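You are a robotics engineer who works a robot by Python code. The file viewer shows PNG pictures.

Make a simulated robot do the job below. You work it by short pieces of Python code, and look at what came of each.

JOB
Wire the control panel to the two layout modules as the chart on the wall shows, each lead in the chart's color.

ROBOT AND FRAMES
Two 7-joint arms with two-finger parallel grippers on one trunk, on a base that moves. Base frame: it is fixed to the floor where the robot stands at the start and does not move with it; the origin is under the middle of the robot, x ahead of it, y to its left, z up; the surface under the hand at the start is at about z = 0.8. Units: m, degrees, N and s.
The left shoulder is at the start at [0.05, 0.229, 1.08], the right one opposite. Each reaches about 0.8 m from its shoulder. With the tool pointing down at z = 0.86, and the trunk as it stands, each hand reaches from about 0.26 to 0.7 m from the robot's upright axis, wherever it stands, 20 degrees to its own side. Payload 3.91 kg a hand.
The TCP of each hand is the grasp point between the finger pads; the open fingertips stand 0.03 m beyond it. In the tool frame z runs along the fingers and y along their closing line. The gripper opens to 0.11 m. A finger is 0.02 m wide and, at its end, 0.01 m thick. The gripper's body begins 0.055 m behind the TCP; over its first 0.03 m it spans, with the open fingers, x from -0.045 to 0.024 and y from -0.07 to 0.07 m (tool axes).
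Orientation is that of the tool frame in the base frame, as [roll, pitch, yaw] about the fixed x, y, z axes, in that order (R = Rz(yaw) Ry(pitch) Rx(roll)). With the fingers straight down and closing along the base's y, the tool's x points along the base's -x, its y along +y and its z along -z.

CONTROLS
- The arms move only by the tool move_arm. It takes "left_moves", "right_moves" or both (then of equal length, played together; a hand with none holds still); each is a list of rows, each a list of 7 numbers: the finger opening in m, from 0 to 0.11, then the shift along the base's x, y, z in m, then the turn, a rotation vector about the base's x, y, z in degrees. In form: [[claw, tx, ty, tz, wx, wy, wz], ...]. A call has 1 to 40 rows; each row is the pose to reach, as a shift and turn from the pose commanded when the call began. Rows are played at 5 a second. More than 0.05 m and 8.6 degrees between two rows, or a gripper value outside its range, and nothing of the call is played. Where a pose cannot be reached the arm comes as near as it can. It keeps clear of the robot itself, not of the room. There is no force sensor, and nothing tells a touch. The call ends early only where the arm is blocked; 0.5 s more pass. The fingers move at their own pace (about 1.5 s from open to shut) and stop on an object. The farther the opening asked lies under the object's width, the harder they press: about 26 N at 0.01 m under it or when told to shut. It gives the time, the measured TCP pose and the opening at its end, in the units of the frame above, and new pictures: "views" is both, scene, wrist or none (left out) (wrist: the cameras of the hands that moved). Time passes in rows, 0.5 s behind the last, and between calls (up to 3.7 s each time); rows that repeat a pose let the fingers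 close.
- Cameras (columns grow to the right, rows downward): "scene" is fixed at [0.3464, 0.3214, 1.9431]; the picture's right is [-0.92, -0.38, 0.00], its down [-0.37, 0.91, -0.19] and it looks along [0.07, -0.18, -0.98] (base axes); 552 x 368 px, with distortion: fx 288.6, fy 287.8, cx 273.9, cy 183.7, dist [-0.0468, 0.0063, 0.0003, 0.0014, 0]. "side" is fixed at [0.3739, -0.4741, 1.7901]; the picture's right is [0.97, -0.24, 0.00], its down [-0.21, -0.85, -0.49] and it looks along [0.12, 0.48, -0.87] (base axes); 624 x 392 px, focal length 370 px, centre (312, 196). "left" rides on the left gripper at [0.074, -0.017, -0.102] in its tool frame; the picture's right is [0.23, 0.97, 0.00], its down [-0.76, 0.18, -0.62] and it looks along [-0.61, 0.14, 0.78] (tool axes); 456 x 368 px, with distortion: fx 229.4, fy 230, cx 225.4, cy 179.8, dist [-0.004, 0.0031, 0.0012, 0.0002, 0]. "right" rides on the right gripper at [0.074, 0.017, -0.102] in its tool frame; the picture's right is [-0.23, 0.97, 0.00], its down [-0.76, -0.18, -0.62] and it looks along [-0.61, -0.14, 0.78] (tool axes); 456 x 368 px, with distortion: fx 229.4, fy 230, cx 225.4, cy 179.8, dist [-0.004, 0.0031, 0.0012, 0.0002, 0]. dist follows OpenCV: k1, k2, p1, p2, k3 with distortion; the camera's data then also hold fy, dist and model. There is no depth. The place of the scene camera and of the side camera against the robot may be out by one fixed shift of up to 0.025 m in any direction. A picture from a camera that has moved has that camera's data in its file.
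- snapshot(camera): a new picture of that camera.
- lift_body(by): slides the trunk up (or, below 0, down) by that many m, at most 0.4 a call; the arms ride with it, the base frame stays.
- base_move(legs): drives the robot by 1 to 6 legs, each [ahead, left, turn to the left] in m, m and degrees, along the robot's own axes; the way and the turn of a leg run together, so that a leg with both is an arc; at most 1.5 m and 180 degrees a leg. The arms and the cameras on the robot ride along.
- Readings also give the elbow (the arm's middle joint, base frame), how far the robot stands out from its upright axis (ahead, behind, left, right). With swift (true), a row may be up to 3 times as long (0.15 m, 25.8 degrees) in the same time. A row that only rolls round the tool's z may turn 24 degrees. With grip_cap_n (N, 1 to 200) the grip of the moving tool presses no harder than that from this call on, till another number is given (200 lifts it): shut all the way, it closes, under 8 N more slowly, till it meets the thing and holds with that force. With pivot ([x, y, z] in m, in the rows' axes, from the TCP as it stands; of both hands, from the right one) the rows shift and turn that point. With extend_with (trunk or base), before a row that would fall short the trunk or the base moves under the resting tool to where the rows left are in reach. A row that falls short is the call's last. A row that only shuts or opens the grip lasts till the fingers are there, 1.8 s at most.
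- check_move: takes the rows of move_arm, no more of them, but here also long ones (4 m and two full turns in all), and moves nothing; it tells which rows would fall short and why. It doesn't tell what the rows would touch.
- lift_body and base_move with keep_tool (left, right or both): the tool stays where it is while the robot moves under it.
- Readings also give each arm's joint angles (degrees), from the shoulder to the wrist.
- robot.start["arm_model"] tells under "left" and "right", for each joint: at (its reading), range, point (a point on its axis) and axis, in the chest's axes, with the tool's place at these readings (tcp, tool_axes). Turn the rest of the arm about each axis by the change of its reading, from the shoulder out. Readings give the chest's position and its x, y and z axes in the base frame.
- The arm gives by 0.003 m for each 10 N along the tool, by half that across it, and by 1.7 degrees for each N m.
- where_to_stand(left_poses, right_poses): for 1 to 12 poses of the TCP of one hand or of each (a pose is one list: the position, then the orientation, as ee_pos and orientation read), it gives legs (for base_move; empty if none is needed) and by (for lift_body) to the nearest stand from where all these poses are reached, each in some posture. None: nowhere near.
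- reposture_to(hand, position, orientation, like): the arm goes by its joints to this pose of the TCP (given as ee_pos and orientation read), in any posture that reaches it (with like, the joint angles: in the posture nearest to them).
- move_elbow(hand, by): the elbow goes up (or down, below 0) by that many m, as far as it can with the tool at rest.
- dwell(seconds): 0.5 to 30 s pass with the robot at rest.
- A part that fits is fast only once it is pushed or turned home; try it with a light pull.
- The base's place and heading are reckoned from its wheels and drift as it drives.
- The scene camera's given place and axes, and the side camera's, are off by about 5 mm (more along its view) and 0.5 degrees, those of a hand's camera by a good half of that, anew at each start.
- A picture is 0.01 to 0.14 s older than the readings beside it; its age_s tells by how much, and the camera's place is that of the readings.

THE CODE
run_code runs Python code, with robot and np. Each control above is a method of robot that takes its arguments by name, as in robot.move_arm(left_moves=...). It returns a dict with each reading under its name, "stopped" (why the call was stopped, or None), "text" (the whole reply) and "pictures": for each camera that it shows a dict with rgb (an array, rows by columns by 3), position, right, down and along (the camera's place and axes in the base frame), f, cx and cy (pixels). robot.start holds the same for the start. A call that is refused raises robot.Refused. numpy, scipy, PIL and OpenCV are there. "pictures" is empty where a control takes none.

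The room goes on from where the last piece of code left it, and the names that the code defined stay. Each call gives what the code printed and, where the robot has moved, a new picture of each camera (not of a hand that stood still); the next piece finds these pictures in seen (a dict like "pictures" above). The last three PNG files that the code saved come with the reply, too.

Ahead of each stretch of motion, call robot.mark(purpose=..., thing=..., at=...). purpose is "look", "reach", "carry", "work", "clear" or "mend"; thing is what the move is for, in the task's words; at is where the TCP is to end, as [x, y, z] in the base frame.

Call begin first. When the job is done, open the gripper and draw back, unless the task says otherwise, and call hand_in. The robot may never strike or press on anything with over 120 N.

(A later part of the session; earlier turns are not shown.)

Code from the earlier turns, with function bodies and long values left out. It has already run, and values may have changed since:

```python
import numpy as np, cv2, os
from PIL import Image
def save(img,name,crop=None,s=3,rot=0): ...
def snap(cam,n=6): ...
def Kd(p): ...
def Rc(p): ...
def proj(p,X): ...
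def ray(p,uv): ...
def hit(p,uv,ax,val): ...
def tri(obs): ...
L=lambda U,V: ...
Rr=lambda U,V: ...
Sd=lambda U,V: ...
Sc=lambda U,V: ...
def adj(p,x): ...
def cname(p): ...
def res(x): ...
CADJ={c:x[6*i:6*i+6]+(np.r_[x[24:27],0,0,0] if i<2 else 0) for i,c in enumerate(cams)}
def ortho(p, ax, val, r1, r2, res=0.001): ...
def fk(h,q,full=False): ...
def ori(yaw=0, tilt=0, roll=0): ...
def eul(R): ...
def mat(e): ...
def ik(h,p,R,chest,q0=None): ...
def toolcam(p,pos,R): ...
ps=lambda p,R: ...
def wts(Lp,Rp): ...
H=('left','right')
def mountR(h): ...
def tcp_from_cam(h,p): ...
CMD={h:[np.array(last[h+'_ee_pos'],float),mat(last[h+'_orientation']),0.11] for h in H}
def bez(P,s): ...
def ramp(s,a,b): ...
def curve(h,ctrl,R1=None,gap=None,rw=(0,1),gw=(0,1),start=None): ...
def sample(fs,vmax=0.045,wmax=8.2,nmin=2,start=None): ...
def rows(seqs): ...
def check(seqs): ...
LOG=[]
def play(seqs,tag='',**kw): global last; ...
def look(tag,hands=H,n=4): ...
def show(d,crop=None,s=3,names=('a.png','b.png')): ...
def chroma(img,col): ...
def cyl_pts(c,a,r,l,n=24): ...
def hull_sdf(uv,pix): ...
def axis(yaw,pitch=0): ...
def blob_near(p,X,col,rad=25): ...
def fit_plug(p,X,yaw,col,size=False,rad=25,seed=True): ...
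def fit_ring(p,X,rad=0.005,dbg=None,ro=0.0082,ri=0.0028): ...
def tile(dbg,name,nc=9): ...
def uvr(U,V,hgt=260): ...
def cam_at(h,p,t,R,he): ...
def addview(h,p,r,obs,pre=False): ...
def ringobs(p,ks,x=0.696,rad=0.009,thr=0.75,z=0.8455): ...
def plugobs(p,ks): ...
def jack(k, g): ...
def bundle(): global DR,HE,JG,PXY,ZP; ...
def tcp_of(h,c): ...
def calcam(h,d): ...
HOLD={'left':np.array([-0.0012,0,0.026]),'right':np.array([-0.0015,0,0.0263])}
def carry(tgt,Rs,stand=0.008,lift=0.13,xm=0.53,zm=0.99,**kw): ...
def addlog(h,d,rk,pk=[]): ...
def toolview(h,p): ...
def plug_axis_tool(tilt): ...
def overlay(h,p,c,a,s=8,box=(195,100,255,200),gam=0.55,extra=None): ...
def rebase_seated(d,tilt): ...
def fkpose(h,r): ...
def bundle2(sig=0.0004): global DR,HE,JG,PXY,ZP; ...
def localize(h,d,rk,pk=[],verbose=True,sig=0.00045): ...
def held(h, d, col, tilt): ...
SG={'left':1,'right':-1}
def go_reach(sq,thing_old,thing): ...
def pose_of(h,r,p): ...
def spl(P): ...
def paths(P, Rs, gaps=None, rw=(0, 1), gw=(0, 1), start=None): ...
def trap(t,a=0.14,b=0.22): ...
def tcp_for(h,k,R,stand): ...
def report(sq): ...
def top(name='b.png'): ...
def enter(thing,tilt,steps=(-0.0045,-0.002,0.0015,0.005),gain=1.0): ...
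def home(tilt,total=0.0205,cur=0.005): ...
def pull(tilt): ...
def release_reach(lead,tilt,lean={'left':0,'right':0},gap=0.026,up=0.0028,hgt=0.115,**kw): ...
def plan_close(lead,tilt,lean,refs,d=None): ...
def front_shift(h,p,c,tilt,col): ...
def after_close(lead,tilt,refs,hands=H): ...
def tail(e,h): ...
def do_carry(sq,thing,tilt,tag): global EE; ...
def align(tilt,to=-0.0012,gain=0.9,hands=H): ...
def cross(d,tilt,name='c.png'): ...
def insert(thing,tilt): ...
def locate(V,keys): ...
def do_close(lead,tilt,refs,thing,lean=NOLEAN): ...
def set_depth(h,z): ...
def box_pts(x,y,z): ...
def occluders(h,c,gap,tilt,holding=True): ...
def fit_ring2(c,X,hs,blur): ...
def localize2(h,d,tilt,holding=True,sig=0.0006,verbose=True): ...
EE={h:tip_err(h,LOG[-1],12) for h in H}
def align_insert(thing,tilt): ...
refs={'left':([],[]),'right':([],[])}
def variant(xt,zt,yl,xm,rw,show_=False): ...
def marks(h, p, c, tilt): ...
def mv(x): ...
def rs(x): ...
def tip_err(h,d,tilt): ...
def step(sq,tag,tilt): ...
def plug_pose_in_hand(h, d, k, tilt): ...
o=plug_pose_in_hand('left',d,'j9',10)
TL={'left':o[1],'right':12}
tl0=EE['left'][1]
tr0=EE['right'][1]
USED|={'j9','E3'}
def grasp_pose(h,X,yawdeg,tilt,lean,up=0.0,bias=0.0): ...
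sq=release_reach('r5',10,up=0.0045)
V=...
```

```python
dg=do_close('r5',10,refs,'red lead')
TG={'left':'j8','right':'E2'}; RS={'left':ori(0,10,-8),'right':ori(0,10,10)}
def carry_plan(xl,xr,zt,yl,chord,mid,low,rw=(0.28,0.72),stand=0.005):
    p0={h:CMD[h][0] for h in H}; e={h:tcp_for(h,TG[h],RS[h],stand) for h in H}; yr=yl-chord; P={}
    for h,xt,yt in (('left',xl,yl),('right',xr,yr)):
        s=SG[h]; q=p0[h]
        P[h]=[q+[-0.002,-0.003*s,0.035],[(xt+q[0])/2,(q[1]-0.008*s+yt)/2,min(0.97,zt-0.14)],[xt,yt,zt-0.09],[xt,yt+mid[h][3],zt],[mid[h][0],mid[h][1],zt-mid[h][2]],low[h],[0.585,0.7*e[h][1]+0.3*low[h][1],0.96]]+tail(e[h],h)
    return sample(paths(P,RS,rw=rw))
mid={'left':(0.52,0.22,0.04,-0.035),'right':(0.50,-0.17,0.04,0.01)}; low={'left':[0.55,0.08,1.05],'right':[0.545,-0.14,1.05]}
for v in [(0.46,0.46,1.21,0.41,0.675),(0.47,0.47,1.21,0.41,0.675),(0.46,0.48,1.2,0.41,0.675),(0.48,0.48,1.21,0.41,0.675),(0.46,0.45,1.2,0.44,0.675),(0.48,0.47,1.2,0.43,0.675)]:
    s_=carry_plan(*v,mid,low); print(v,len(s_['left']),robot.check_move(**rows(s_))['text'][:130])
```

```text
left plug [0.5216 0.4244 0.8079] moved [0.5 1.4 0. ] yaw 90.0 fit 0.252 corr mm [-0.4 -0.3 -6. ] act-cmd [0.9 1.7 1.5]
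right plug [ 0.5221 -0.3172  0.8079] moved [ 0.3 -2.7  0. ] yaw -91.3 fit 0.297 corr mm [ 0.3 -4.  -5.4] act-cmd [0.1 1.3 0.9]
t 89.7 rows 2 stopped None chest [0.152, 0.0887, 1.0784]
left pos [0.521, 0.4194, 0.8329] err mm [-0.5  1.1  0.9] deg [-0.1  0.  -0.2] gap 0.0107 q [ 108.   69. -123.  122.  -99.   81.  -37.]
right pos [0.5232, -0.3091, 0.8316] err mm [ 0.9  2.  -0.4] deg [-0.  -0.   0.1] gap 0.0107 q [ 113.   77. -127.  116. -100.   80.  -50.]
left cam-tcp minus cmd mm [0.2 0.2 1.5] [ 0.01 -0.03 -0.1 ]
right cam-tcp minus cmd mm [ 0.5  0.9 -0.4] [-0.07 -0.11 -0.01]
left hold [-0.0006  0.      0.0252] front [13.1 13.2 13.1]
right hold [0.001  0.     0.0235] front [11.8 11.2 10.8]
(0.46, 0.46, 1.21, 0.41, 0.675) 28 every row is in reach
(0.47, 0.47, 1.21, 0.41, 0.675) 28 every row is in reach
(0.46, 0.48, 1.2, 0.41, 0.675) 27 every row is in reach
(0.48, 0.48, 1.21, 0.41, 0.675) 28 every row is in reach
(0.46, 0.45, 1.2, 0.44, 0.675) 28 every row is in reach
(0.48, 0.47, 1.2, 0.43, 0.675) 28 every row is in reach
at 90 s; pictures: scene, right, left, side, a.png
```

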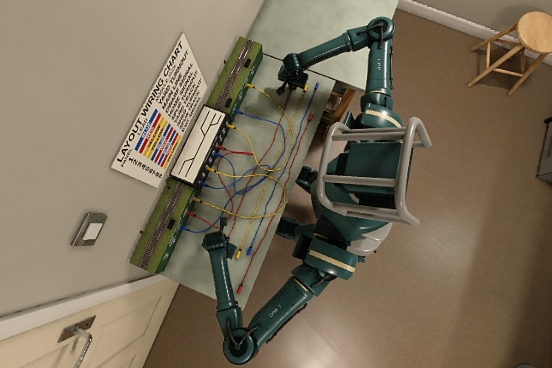

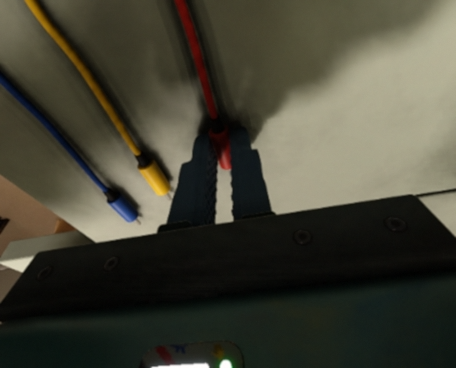

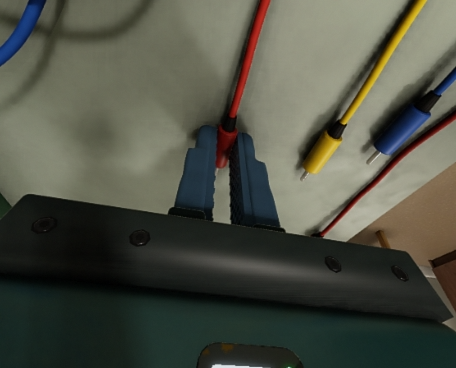

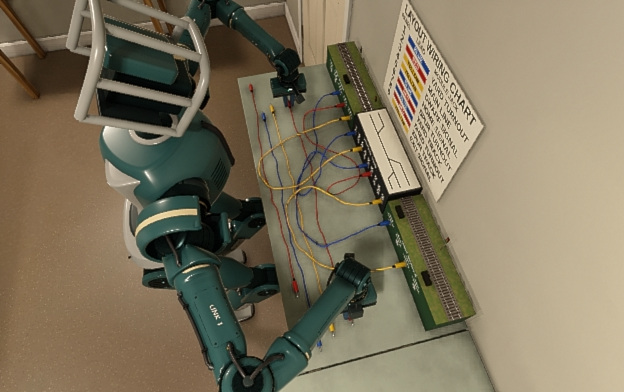

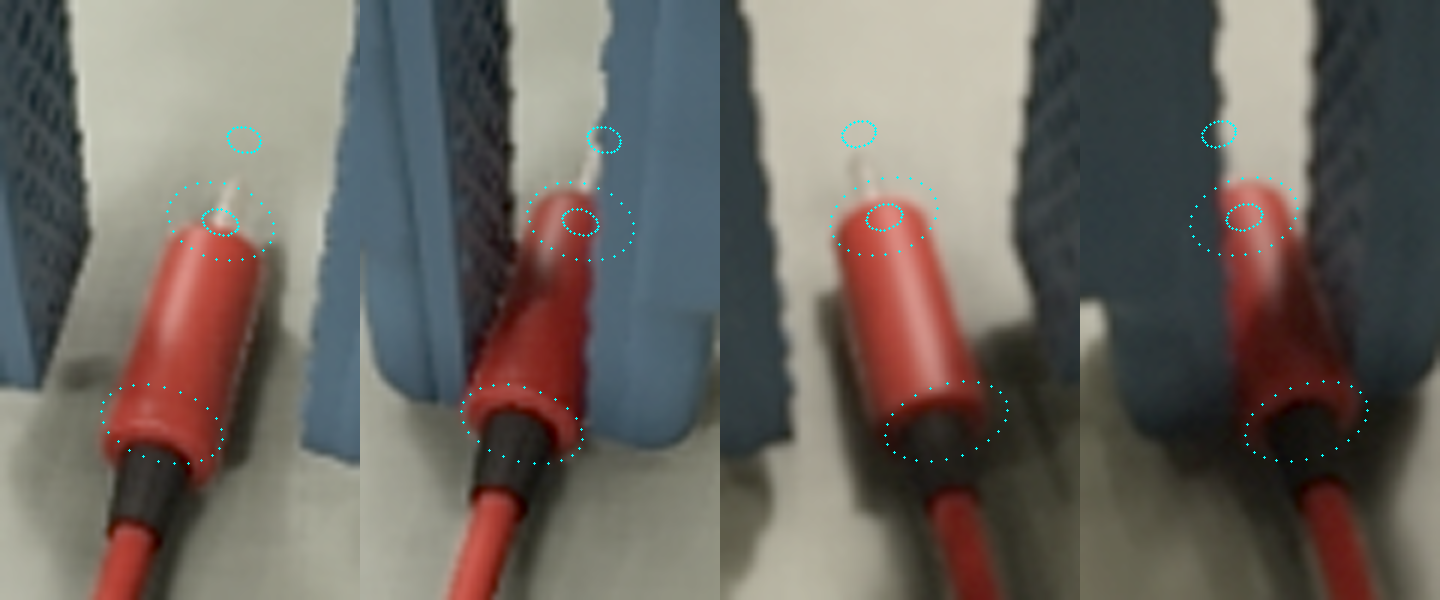

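```python
set_depth('left',0.0259); set_depth('right',0.0248)
sq=carry_plan(0.46,0.46,1.21,0.41,0.675,mid,low); report(sq)
if 'every row' in check(sq): d=do_carry(sq,'red lead',10,'r5')
```

```text
[0.521 0.418 0.838] [ 0.523 -0.309  0.837] sep 0.728 yaw 90.0
[0.519 0.417 0.855] [ 0.521 -0.307  0.853] sep 0.724 yaw 90.0
[0.514 0.415 0.882] [ 0.515 -0.303  0.881] sep 0.718 yaw 90.0
[0.505 0.413 0.919] [ 0.507 -0.296  0.918] sep 0.709 yaw 90.0
[0.495 0.412 0.961] [ 0.496 -0.288  0.96 ] sep 0.7 yaw 90.0
[0.485 0.411 1.003] [ 0.486 -0.281  1.003] sep 0.692 yaw 90.0
[0.476 0.41  1.045] [ 0.476 -0.275  1.045] sep 0.684 yaw 90.0
[0.468 0.407 1.088] [ 0.468 -0.269  1.088] sep 0.676 yaw 90.0
[0.463 0.4   1.132] [ 0.463 -0.264  1.132] sep 0.664 yaw 90.0
[0.463 0.384 1.169] [ 0.462 -0.256  1.169] sep 0.64 yaw 88.0
[0.469 0.359 1.187] [ 0.466 -0.244  1.187] sep 0.603 yaw 80.0
[0.482 0.321 1.19 ] [ 0.475 -0.225  1.19 ] sep 0.546 yaw 72.0
[0.496 0.28  1.181] [ 0.485 -0.205  1.181] sep 0.485 yaw 66.0
[0.509 0.241 1.166] [ 0.496 -0.187  1.166] sep 0.428 yaw 60.0
[0.521 0.203 1.146] [ 0.506 -0.172  1.146] sep 0.376 yaw 54.0
[0.53  0.168 1.121] [ 0.517 -0.161  1.121] sep 0.329 yaw 48.0
[0.539 0.134 1.094] [ 0.529 -0.154  1.094] sep 0.288 yaw 43.0
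[0.548 0.103 1.065] [ 0.54  -0.149  1.065] sep 0.252 yaw 37.0
[0.558 0.074 1.033] [ 0.553 -0.149  1.033] sep 0.224 yaw 30.0
[0.569 0.05  1.   ] [ 0.567 -0.154  1.   ] sep 0.204 yaw 22.0
[0.58  0.033 0.971] [ 0.579 -0.16   0.971] sep 0.193 yaw 14.0
[0.589 0.02  0.947] [ 0.589 -0.166  0.946] sep 0.186 yaw 6.0
[0.599 0.01  0.922] [ 0.6   -0.172  0.921] sep 0.182 yaw 1.0
[0.612 0.003 0.894] [ 0.614 -0.175  0.893] sep 0.177 yaw 1.0
[ 0.629 -0.     0.875] [ 0.63  -0.174  0.874] sep 0.173 yaw 1.0
[ 0.645 -0.001  0.868] [ 0.646 -0.173  0.867] sep 0.172 yaw 1.0
[ 0.656 -0.001  0.868] [ 0.657 -0.173  0.867] sep 0.172 yaw 1.0
[ 0.659 -0.001  0.868] [ 0.661 -0.173  0.867] sep 0.172 yaw 1.0
every row is in reach
t 95.7 rows 28 stopped None chest [0.1517, 0.0878, 1.0801]
left pos [0.6563, -0.0026, 0.8669] err mm [-3.  -1.5 -0.8] deg [-0.37  0.09 -0.17] gap 0.0001 q [ 102.   -2. -113.   73.  -78.   61. -107.]
right pos [0.6591, -0.1738, 0.8664] err mm [-1.7 -0.9 -0.4] deg [-0.25 -0.05  0.11] gap 0.0107 q [ 110.   52. -123.   97.  -79.   58. -140.]
left cam-tcp minus cmd mm [-0.6 -3.1  0.8] [-0.22  0.09 -0.13]
right cam-tcp minus cmd mm [-0.8 -2.1  0.4] [-0.17 -0.04 -0.  ]
left j8 aim - tip mm [6.34 2.02 0.1 ] actual-cmd [-1.29 -1.79 -0.05] ori [-0.38  0.11 -0.09]
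right E2 aim - tip mm [5.51 2.23 1.18] actual-cmd [-0.52 -2.13 -1.16] ori [-0.22 -0.   -0.02]
at 96 s; pictures: scene, right, left, side, a.png, b.png
```

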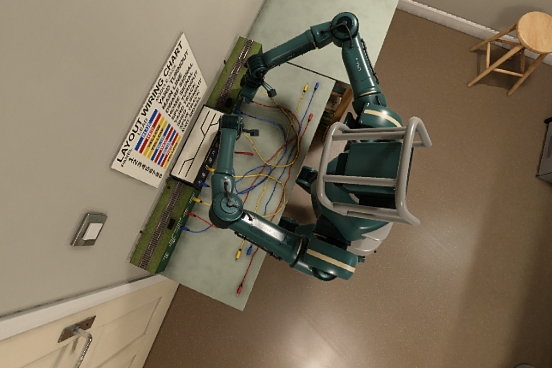

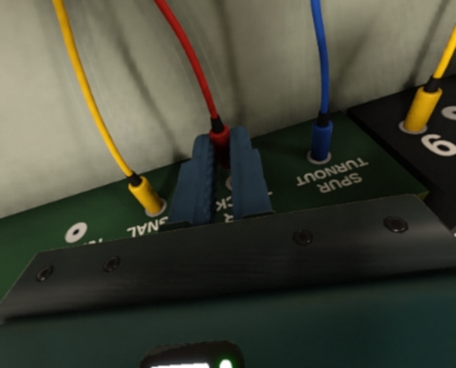

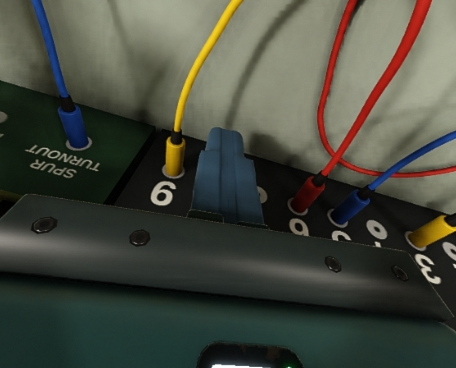

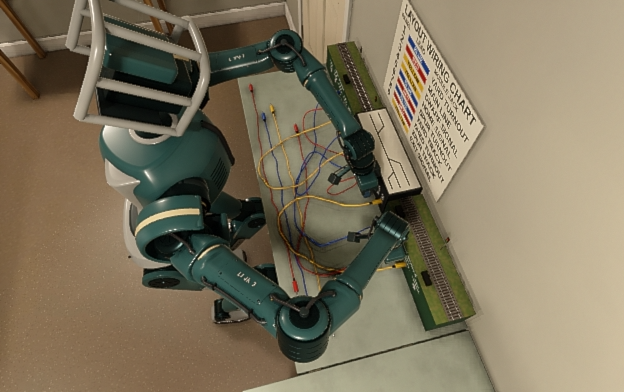

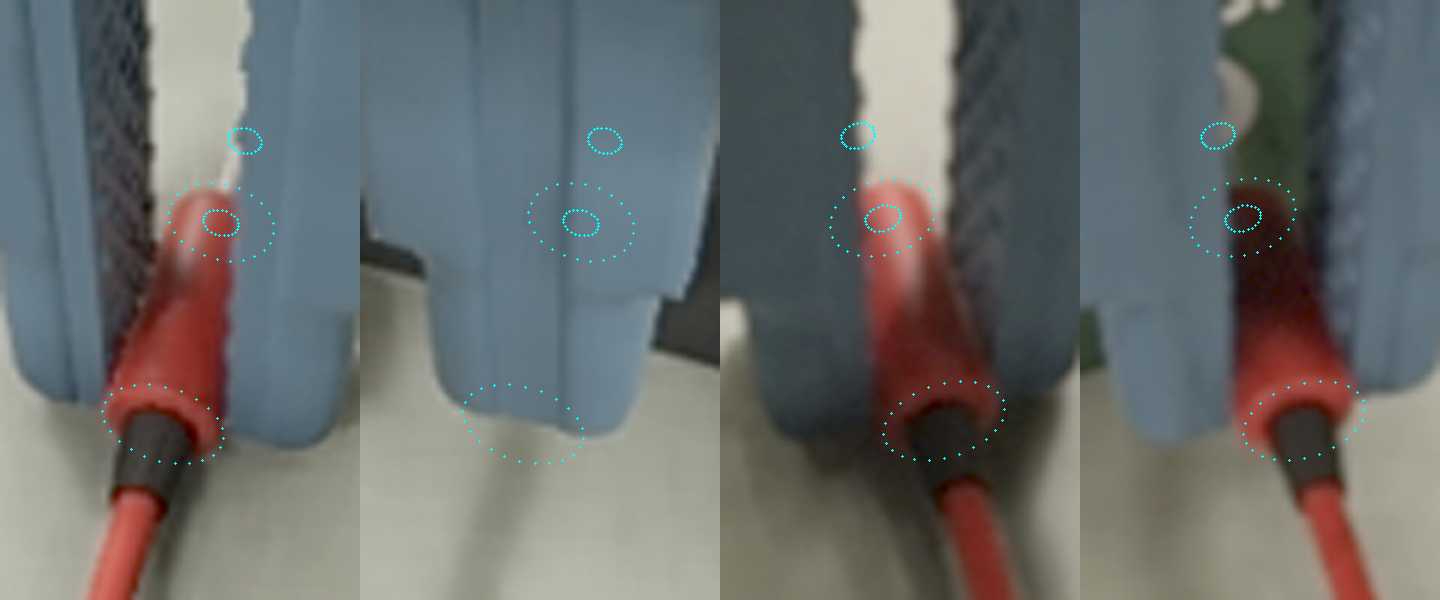

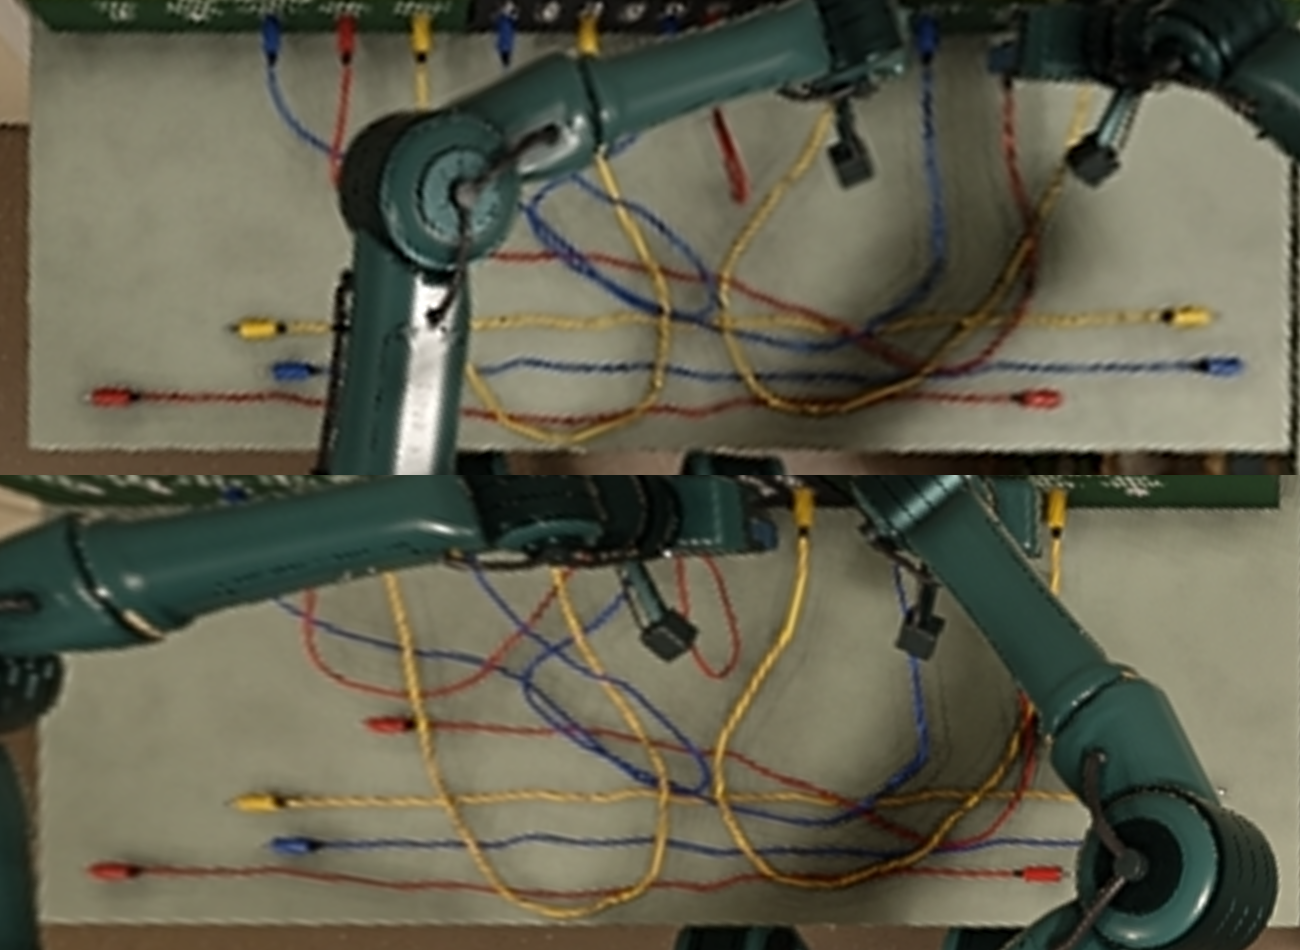

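```python
EE={'right':EE['right']}
def home(tilt,total=0.0205,cur=0.005,dz=-0.0012):
    sq={}
    for h in EE:
        e=EE[h][0]; lat=np.array([0,np.clip(e[1],-.0006,.0006)*0.7,np.clip(e[2],-.0006,.0006)*0.5])
        sq[h]=[(CMD[h][0]+lat+np.array([(total-cur)*f,0,dz*f]),CMD[h][1],0.0) for f in (0.3,0.6,0.85,1.0)]
    return step(sq,'home',tilt)
def align_insert(thing,tilt,**kw):
    h0=list(EE)[0]; off=lambda:max(np.hypot(*EE[h][0][1:]) for h in EE)
    robot.mark(purpose='work',thing=thing,at=[float(v) for v in EE[h0][1]+EE[h0][0]+[0.014,0,0]])
    if off()>0.0007: align(tilt,hands=list(EE),gain=0.85)
    if off()>0.0013: align(tilt,to=-0.0006,hands=list(EE),gain=0.65)
    if off()>0.0014: print('still off'); return False
    enter(thing,tilt,steps=(0.0,0.002,0.005) if off()>0.0007 else (0.0015,0.005),gain=0.6)
    if all(EE[h][0][0]<-0.0028 for h in EE): home(tilt,**kw); return True
    print('NOT ENTERED'); return False
ok=align_insert('red lead',10,total=0.0195,dz=-0.0006)
```

```text
t 96.6 rows 1 stopped None chest [0.1517, 0.0878, 1.0802]
right pos [0.6632, -0.1733, 0.8665] err mm [-1.4 -0.1 -0.1] deg [-0.25  0.05  0.21] gap 0.0107 q [ 109.   51. -122.   96.  -78.   58. -140.]
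left cam-tcp minus cmd mm [-0.6 -3.1  0.9] [-0.22  0.06 -0.11]
right cam-tcp minus cmd mm [0.3 0.1 0.7] [-0.33 -0.04  0.03]
chest tilt 0.0
right E2 aim - tip mm [ 0.83  0.33 -0.32] actual-cmd [ 0.39 -0.01  0.52] ori [-0.23  0.03  0.02]
t 97.3 rows 2 stopped None chest [0.1515, 0.0878, 1.0802]
right pos [0.6681, -0.172, 0.8665] err mm [-2.7  1.  -0.4] deg [-0.24  0.25  0.11] gap 0.0107 q [ 109.   50. -122.   95.  -78.   59. -141.]
left cam-tcp minus cmd mm [-0.7 -3.1  1. ] [-0.22  0.05 -0.11]
right cam-tcp minus cmd mm [-1.3 -1.5  1.1] [-0.24  0.22 -0.03]
chest tilt 0.0002
right E2 aim - tip mm [-3.07  0.07 -0.62] actual-cmd [-1.85  0.08  0.6 ] ori [-0.27  0.21  0.01]
t 98.4 rows 4 stopped None chest [0.1506, 0.0881, 1.0809]
right pos [0.6782, -0.173, 0.8677] err mm [-7.1 -0.1  1.7] deg [-0.23  0.65  0.31] gap 0.0107 q [ 108.   49. -121.   92.  -76.   59. -143.]
left cam-tcp minus cmd mm [-1.1 -2.9  2.5] [-0.23 -0.1  -0.16]
right cam-tcp minus cmd mm [-5.2 -0.4  1.9] [-0.25  0.62  0.06]
chest tilt 0.0016
right E2 aim - tip mm [-13.07   0.14  -0.5 ] actual-cmd [-6.16 -0.08  1.62] ori [-0.27  0.65  0.09]
at 98 s; pictures: scene, right, side, a.png
```

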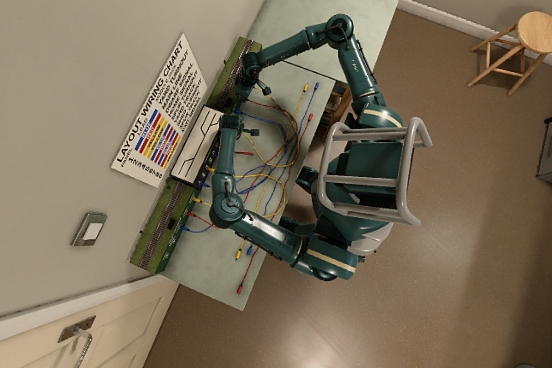

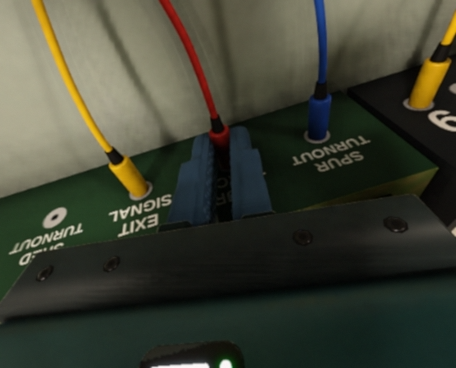

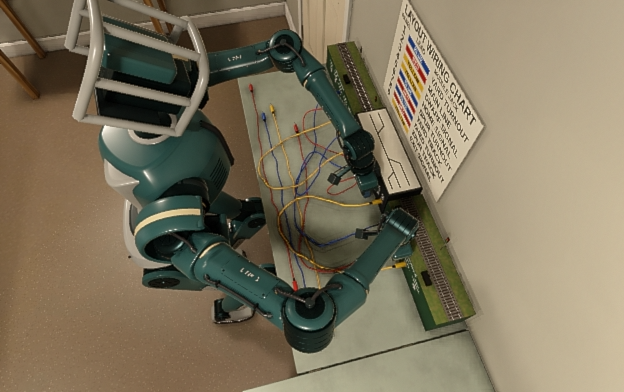

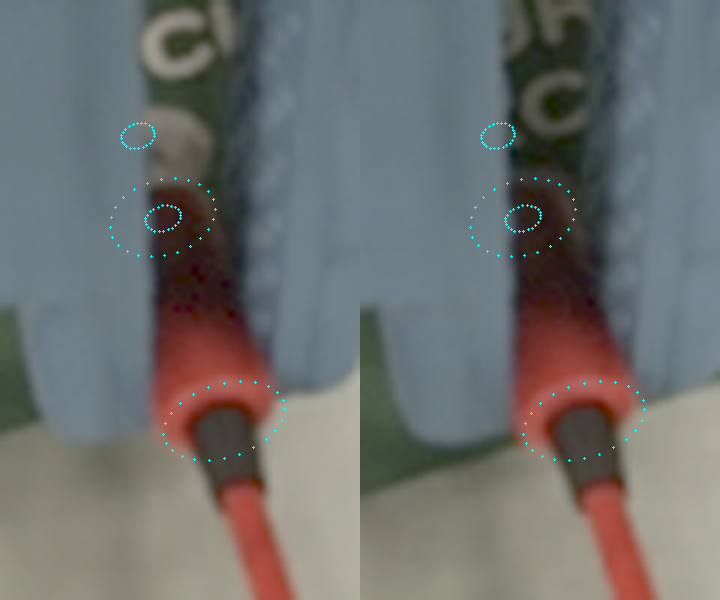

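```python
d=pull(10)
V={c:adj(snap(c,5),CADJ[c]) for c in ('scene','side')}
Image.fromarray(ortho(V['side'],2,ZP,(0.42,0.62),(0.18,0.45),0.0003)).save('b.png')
u=blob_near(V['side'],np.array([0.521,0.31,ZP]),'r',rad=8); print(u,hit(V['side'],u,2,ZP))
save(V['side']['rgb'],'c.png',(265,95,335,165),12)
```

```text
t 99.1 rows 2 stopped None chest [0.1529, 0.0895, 1.0801]
right pos [0.6777, -0.1729, 0.8673] err mm [ 0.6  0.1 -0. ] deg [-0.36 -0.44 -0.01] gap 0.0108 q [ 108.   50. -121.   93.  -78.   58. -141.]
left cam-tcp minus cmd mm [-0.2 -2.8  1. ] [-0.26  0.02 -0.14]
right cam-tcp minus cmd mm [ 0.9 -1.3  0.3] [-0.29 -0.53 -0.08]
chest tilt -0.0009
right E2 aim - tip mm [-13.03   0.17  -0.66] actual-cmd [ 1.47  0.11 -0.16] ori [-0.32 -0.48 -0.13]
[295.5 128. ] [[0.5202 0.3103 0.8079]]
at 99 s; pictures: scene, side, a.png, b.png, c.png
```

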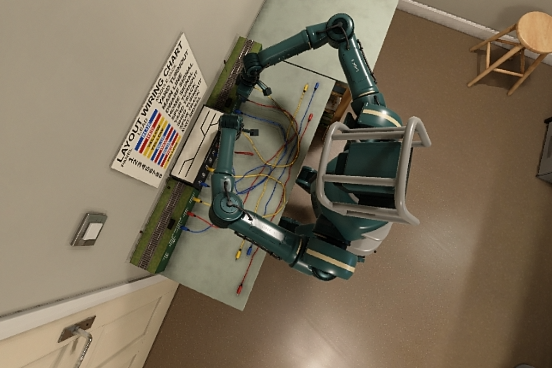

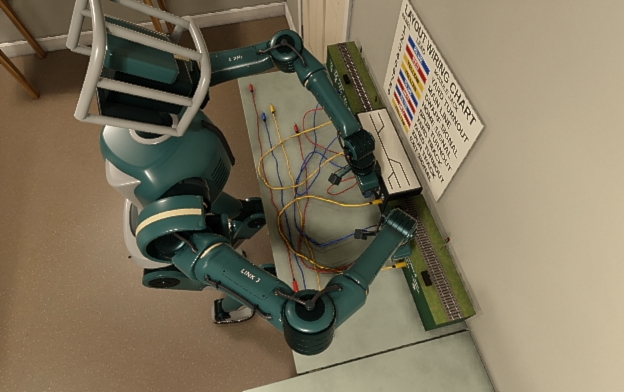

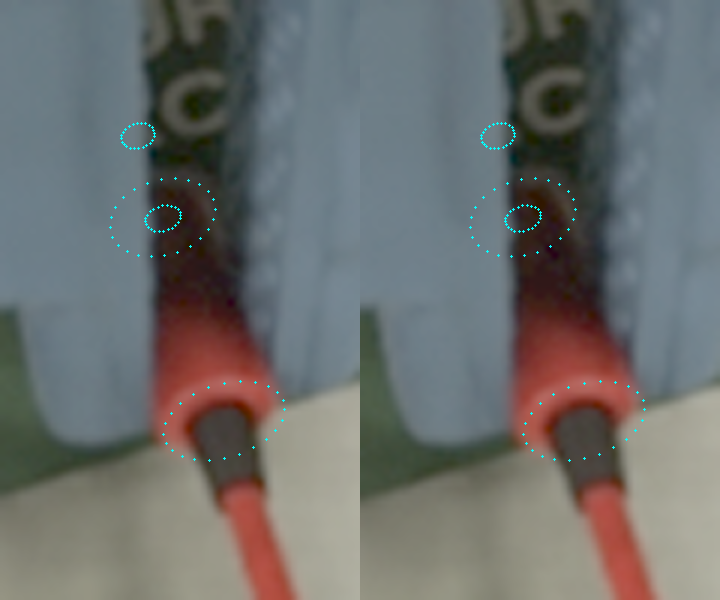

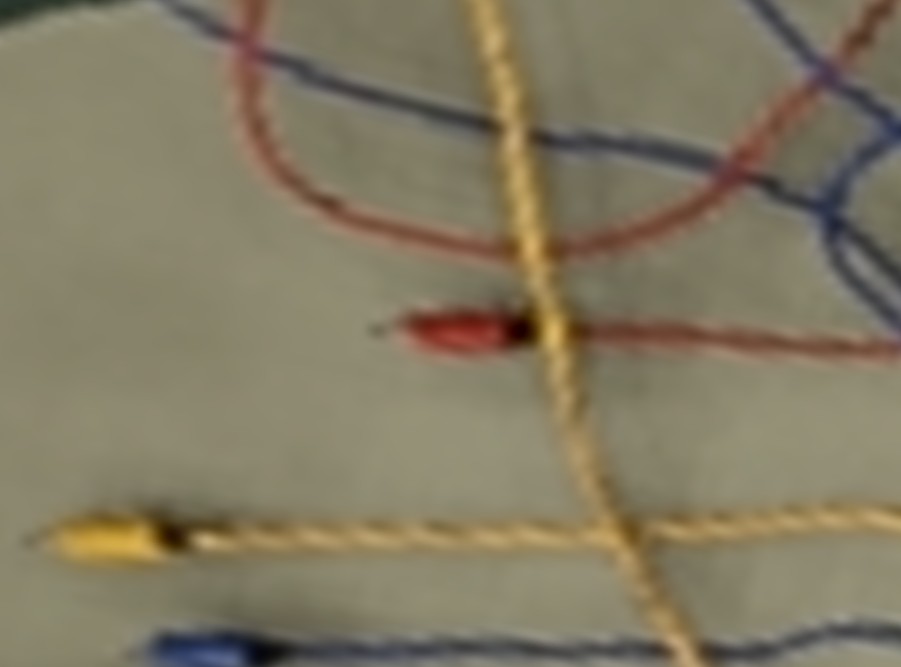

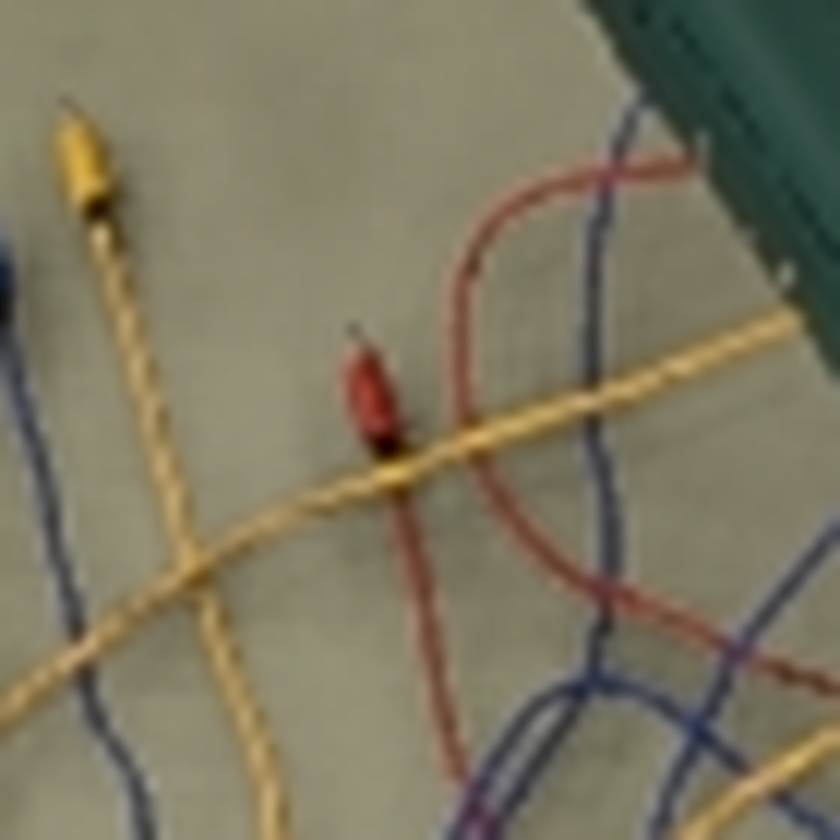

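```python
USED|={'E2'}; PXY['Lr5']=np.array([0.5208,0.310,ZP])
start={'left':[CMD['left'][0],CMD['left'][1],0.0],'right':[CMD['right'][0],CMD['right'][1],0.02]}; P={};Rs={}; z=np.array([0,0,1.])
T,R=grasp_pose('left',PXY['Lr5'],90,10,0,0.03); p0=CMD['left'][0]
P['left']=[p0+[-0.008,0,0.03],p0+[-0.04,0.04,0.1],T+[0.02,-0.05,0.1],T+z*0.04,T]; Rs['left']=R
T,R=grasp_pose('right',PXY['Ry7'],-90,10,0,0.08); p0=CMD['right'][0]
P['right']=[p0-CMD['right'][1][:,2]*0.03,p0+[-0.04,-0.02,0.1],T+[0.04,0.03,0.06],T+z*0.02,T]; Rs['right']=R
sq=sample(paths(P,Rs,0.022,rw=(0.2,0.8),gw=(0.2,0.6),start=start),start=start); report(sq)
if 'every row' in check(sq):
    robot.mark(purpose='clear',thing='red lead',at=[float(v) for v in CMD['right'][0]])
    play({'right':[(CMD['right'][0],CMD['right'][1],0.02)]})
    robot.mark(purpose='mend',thing='red lead',at=[float(v) for v in sq['left'][-1][0]])
    play(sq); d=look('over r5'); show(d,(0,0,456,260),3); V=top('c.png')
```

```text
[ 0.657 -0.001  0.876] [ 0.675 -0.174  0.875] sep 0.175 yaw 1.0
[0.649 0.006 0.899] [ 0.668 -0.179  0.898] sep 0.186 yaw 1.0
[0.635 0.025 0.925] [ 0.652 -0.188  0.925] sep 0.214 yaw 3.0
[0.627 0.039 0.937] [ 0.642 -0.195  0.937] sep 0.234 yaw 11.0
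[0.618 0.057 0.946] [ 0.63  -0.203  0.947] sep 0.26 yaw 18.0
[0.608 0.079 0.954] [ 0.616 -0.212  0.955] sep 0.291 yaw 26.0
[0.597 0.104 0.958] [ 0.6   -0.223  0.961] sep 0.327 yaw 34.0
[0.587 0.131 0.961] [ 0.584 -0.235  0.965] sep 0.366 yaw 41.0
[0.576 0.158 0.96 ] [ 0.567 -0.248  0.967] sep 0.406 yaw 49.0
[0.566 0.185 0.958] [ 0.55  -0.261  0.966] sep 0.447 yaw 56.0
[0.556 0.211 0.953] [ 0.534 -0.273  0.964] sep 0.485 yaw 64.0
[0.547 0.235 0.947] [ 0.519 -0.285  0.96 ] sep 0.52 yaw 72.0
[0.54  0.255 0.938] [ 0.506 -0.295  0.955] sep 0.551 yaw 79.0
[0.533 0.271 0.927] [ 0.495 -0.304  0.949] sep 0.577 yaw 87.0
[0.526 0.29  0.907] [ 0.481 -0.314  0.937] sep 0.607 yaw 90.0
[0.522 0.301 0.883] [ 0.473 -0.32   0.923] sep 0.625 yaw 90.0
[0.521 0.304 0.867] [ 0.471 -0.322  0.915] sep 0.629 yaw 90.0
[0.521 0.304 0.862] [ 0.471 -0.322  0.912] sep 0.63 yaw 90.0
every row is in reach
t 99.6 rows 1 stopped None chest [0.1515, 0.0893, 1.0802]
right pos [0.6742, -0.1724, 0.8674] err mm [-2.9  0.6  0.1] deg [-0.14  0.15 -0.07] gap 0.0196 q [ 108.   50. -121.   94.  -77.   59. -141.]
t 103.6 rows 18 stopped None chest [0.1517, 0.0893, 1.0816]
left pos [0.5185, 0.2996, 0.863] err mm [-2.3 -4.3  1. ] deg [-0.1  -0.49 -0.29] gap 0.0222 q [ 114.   46. -124.  124.  -89.   76.  -16.]
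right pos [0.4706, -0.3204, 0.9127] err mm [-0.3  1.2  0.7] deg [ 0.1  -0.1   0.02] gap 0.0216 q [ 131.   90. -128.  127.  -96.   99.  -54.]
left cam-tcp minus cmd mm [ 0.9 -4.3  0.6] [ 0.01 -0.49 -0.14]
right cam-tcp minus cmd mm [-0.5  0.3  1.5] [-0.02  0.04 -0.09]
at 104 s; pictures: scene, right, left, side, a.png, b.png, c.png
```

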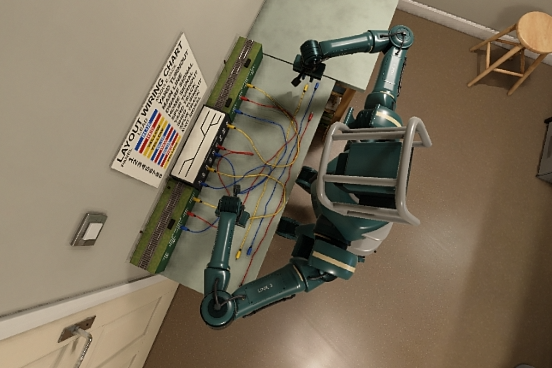

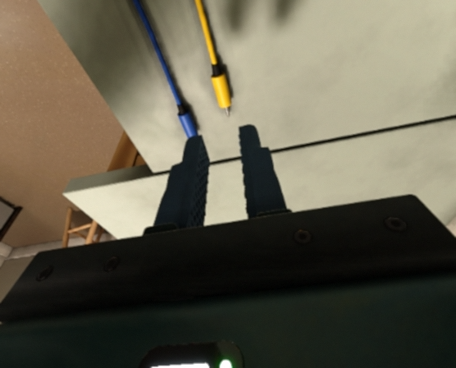

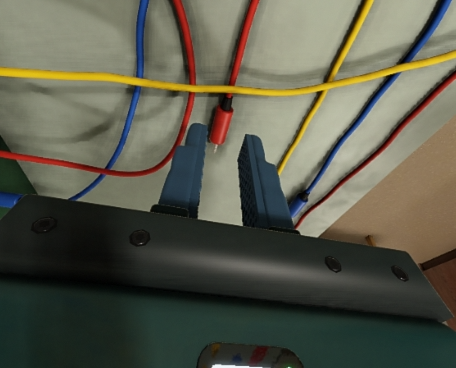

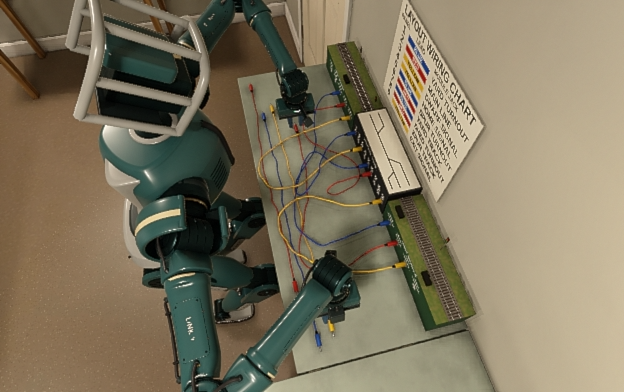

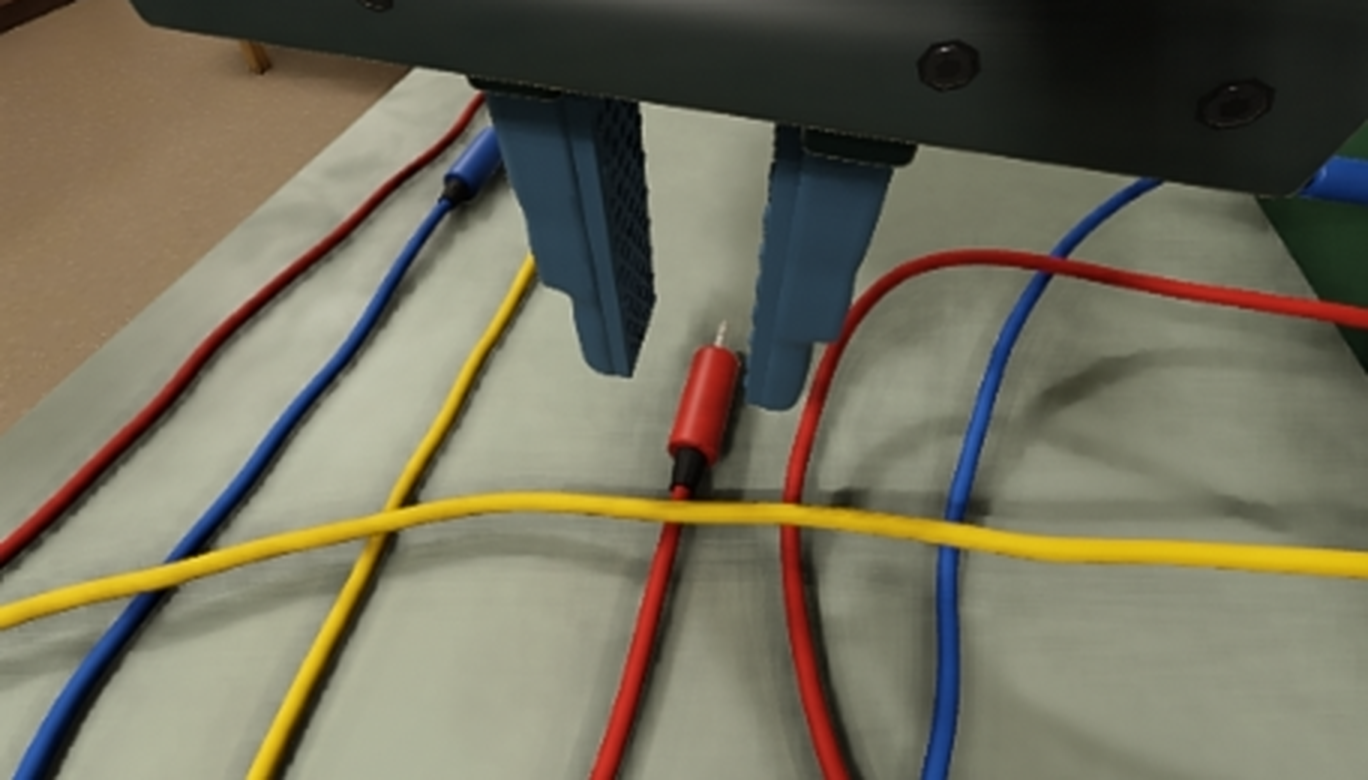

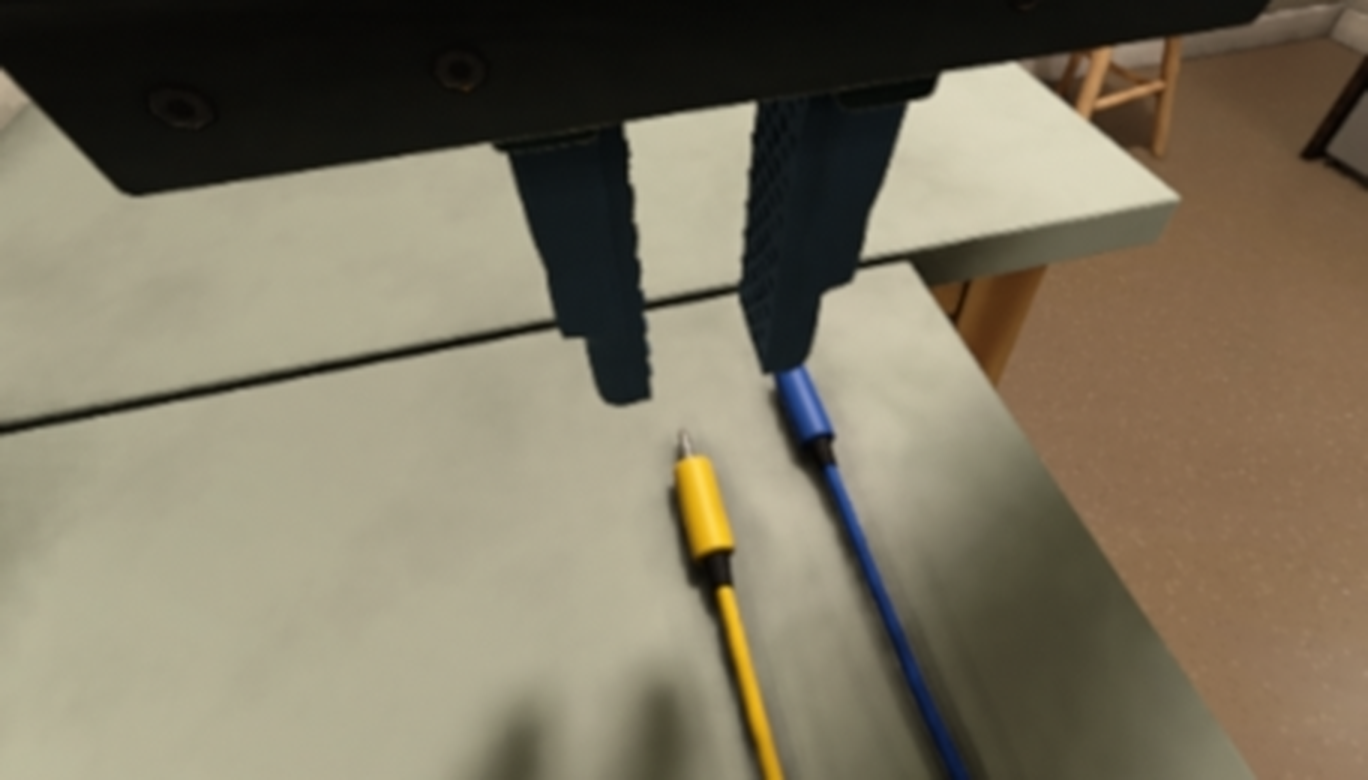

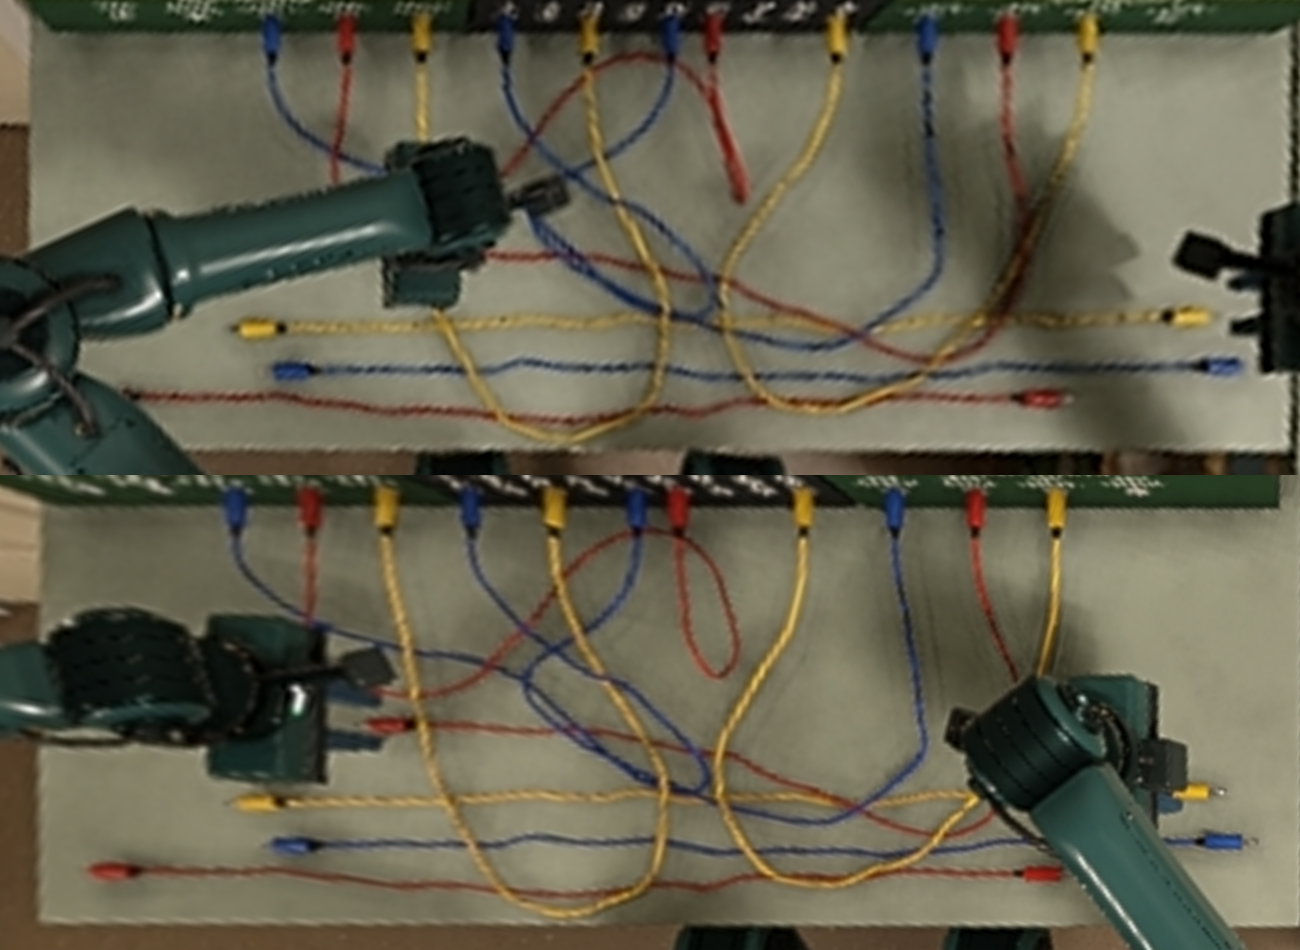

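```python
h='left'; d=LOG[-1]; t,R=localize(h,d,[],[]); CMD[h][0]=t
X,yw,_,e=fit_plug(d['c'+h],PXY['Lr5'],np.radians(90),'r'); print(X,np.degrees(yw),e); PXY['Lr5']=X
T,Rt=grasp_pose(h,X,90,10,0,0.004)
sq=sample({h:curve(h,[T+[0,0,0.012],T],Rt)},vmax=0.014)
robot.mark(purpose='mend',thing='red lead',at=[float(v) for v in T])
play(sq); d=look('at r5b',hands=('left',))
t,R=localize(h,d,[],[]); CMD[h][0]=t
X,yw,_,e=fit_plug(d['c'+h],PXY['Lr5'],np.radians(90),'r'); T,_=grasp_pose(h,X,90,10,0,0.0003); print(X,np.degrees(yw),e,'corr',(T-t)*1000)
assert np.linalg.norm(T-t)<0.008
play({h:[(T,CMD[h][1],0.018),(T,CMD[h][1],0.0)]})
def after_close(lead,tilt,refs,hands=H):
    d=look('grip '+lead)
    for h in hands:
        t,R=localize(h,d,*refs[h],sig=0.0004); a=plug_axis_tool(tilt); c=held(h,d,lead[0],tilt)[0]+a*0.001
        fs_=front_shift(h,d[h],c,tilt,lead[0]); HOLD[h]=c+a*(np.median(fs_)-(12.9 if h=='left' else 12.2))/1000; print(h,'hold',HOLD[h],'front',fs_)
        CMD[h][0]=t
    Image.fromarray(np.hstack([overlay(h,dd[h],HOLD[h],plug_axis_tool(tilt),gam=0.6,s=6) for h in hands for dd in (LOG[-2],LOG[-1])])).save('a.png')
    return d
dg=after_close('r5',10,refs,hands=('left',)); show({'left':dg['left']},(80,20,380,240),4,names=('b.png','c.png'))
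```

```text
[0.5215 0.3109 0.8079] 89.6486995506309 0.21336704661643338
t 104.7 rows 3 stopped None chest [0.1517, 0.0893, 1.0814]
left pos [0.5218, 0.3054, 0.8332] err mm [ 0.3  0.5 -2.8] deg [-0.1  -0.49 -0.29] gap 0.0222 q [ 110.   46. -126.  123.  -93.   74.  -16.]
left cam-tcp minus cmd mm [ 1.3  0.  -0.5] [ 0.04 -0.37 -0.14]
[0.5212 0.3103 0.8079] 89.50589932761801 0.27122176590729186 corr [-0.536  -1.893  -1.6071]
t 105.3 rows 2 stopped None chest [0.1517, 0.0893, 1.0814]
left pos [0.5205, 0.3053, 0.833] err mm [-0.7  1.   0.7] deg [-0.1  -0.49 -0.29] gap 0.0108 q [ 110.   46. -126.  123.  -93.   74.  -16.]
left cam-tcp minus cmd mm [-0.   0.2  3.9] [-0.06 -0.42 -0.07]
right cam-tcp minus cmd mm [-0.4  0.3  1.6] [-0.03  0.05 -0.08]
left hold [-0.0008  0.      0.0269] front [13.4 13.5 13.6]
at 105 s; pictures: scene, left, side, a.png, b.png
```

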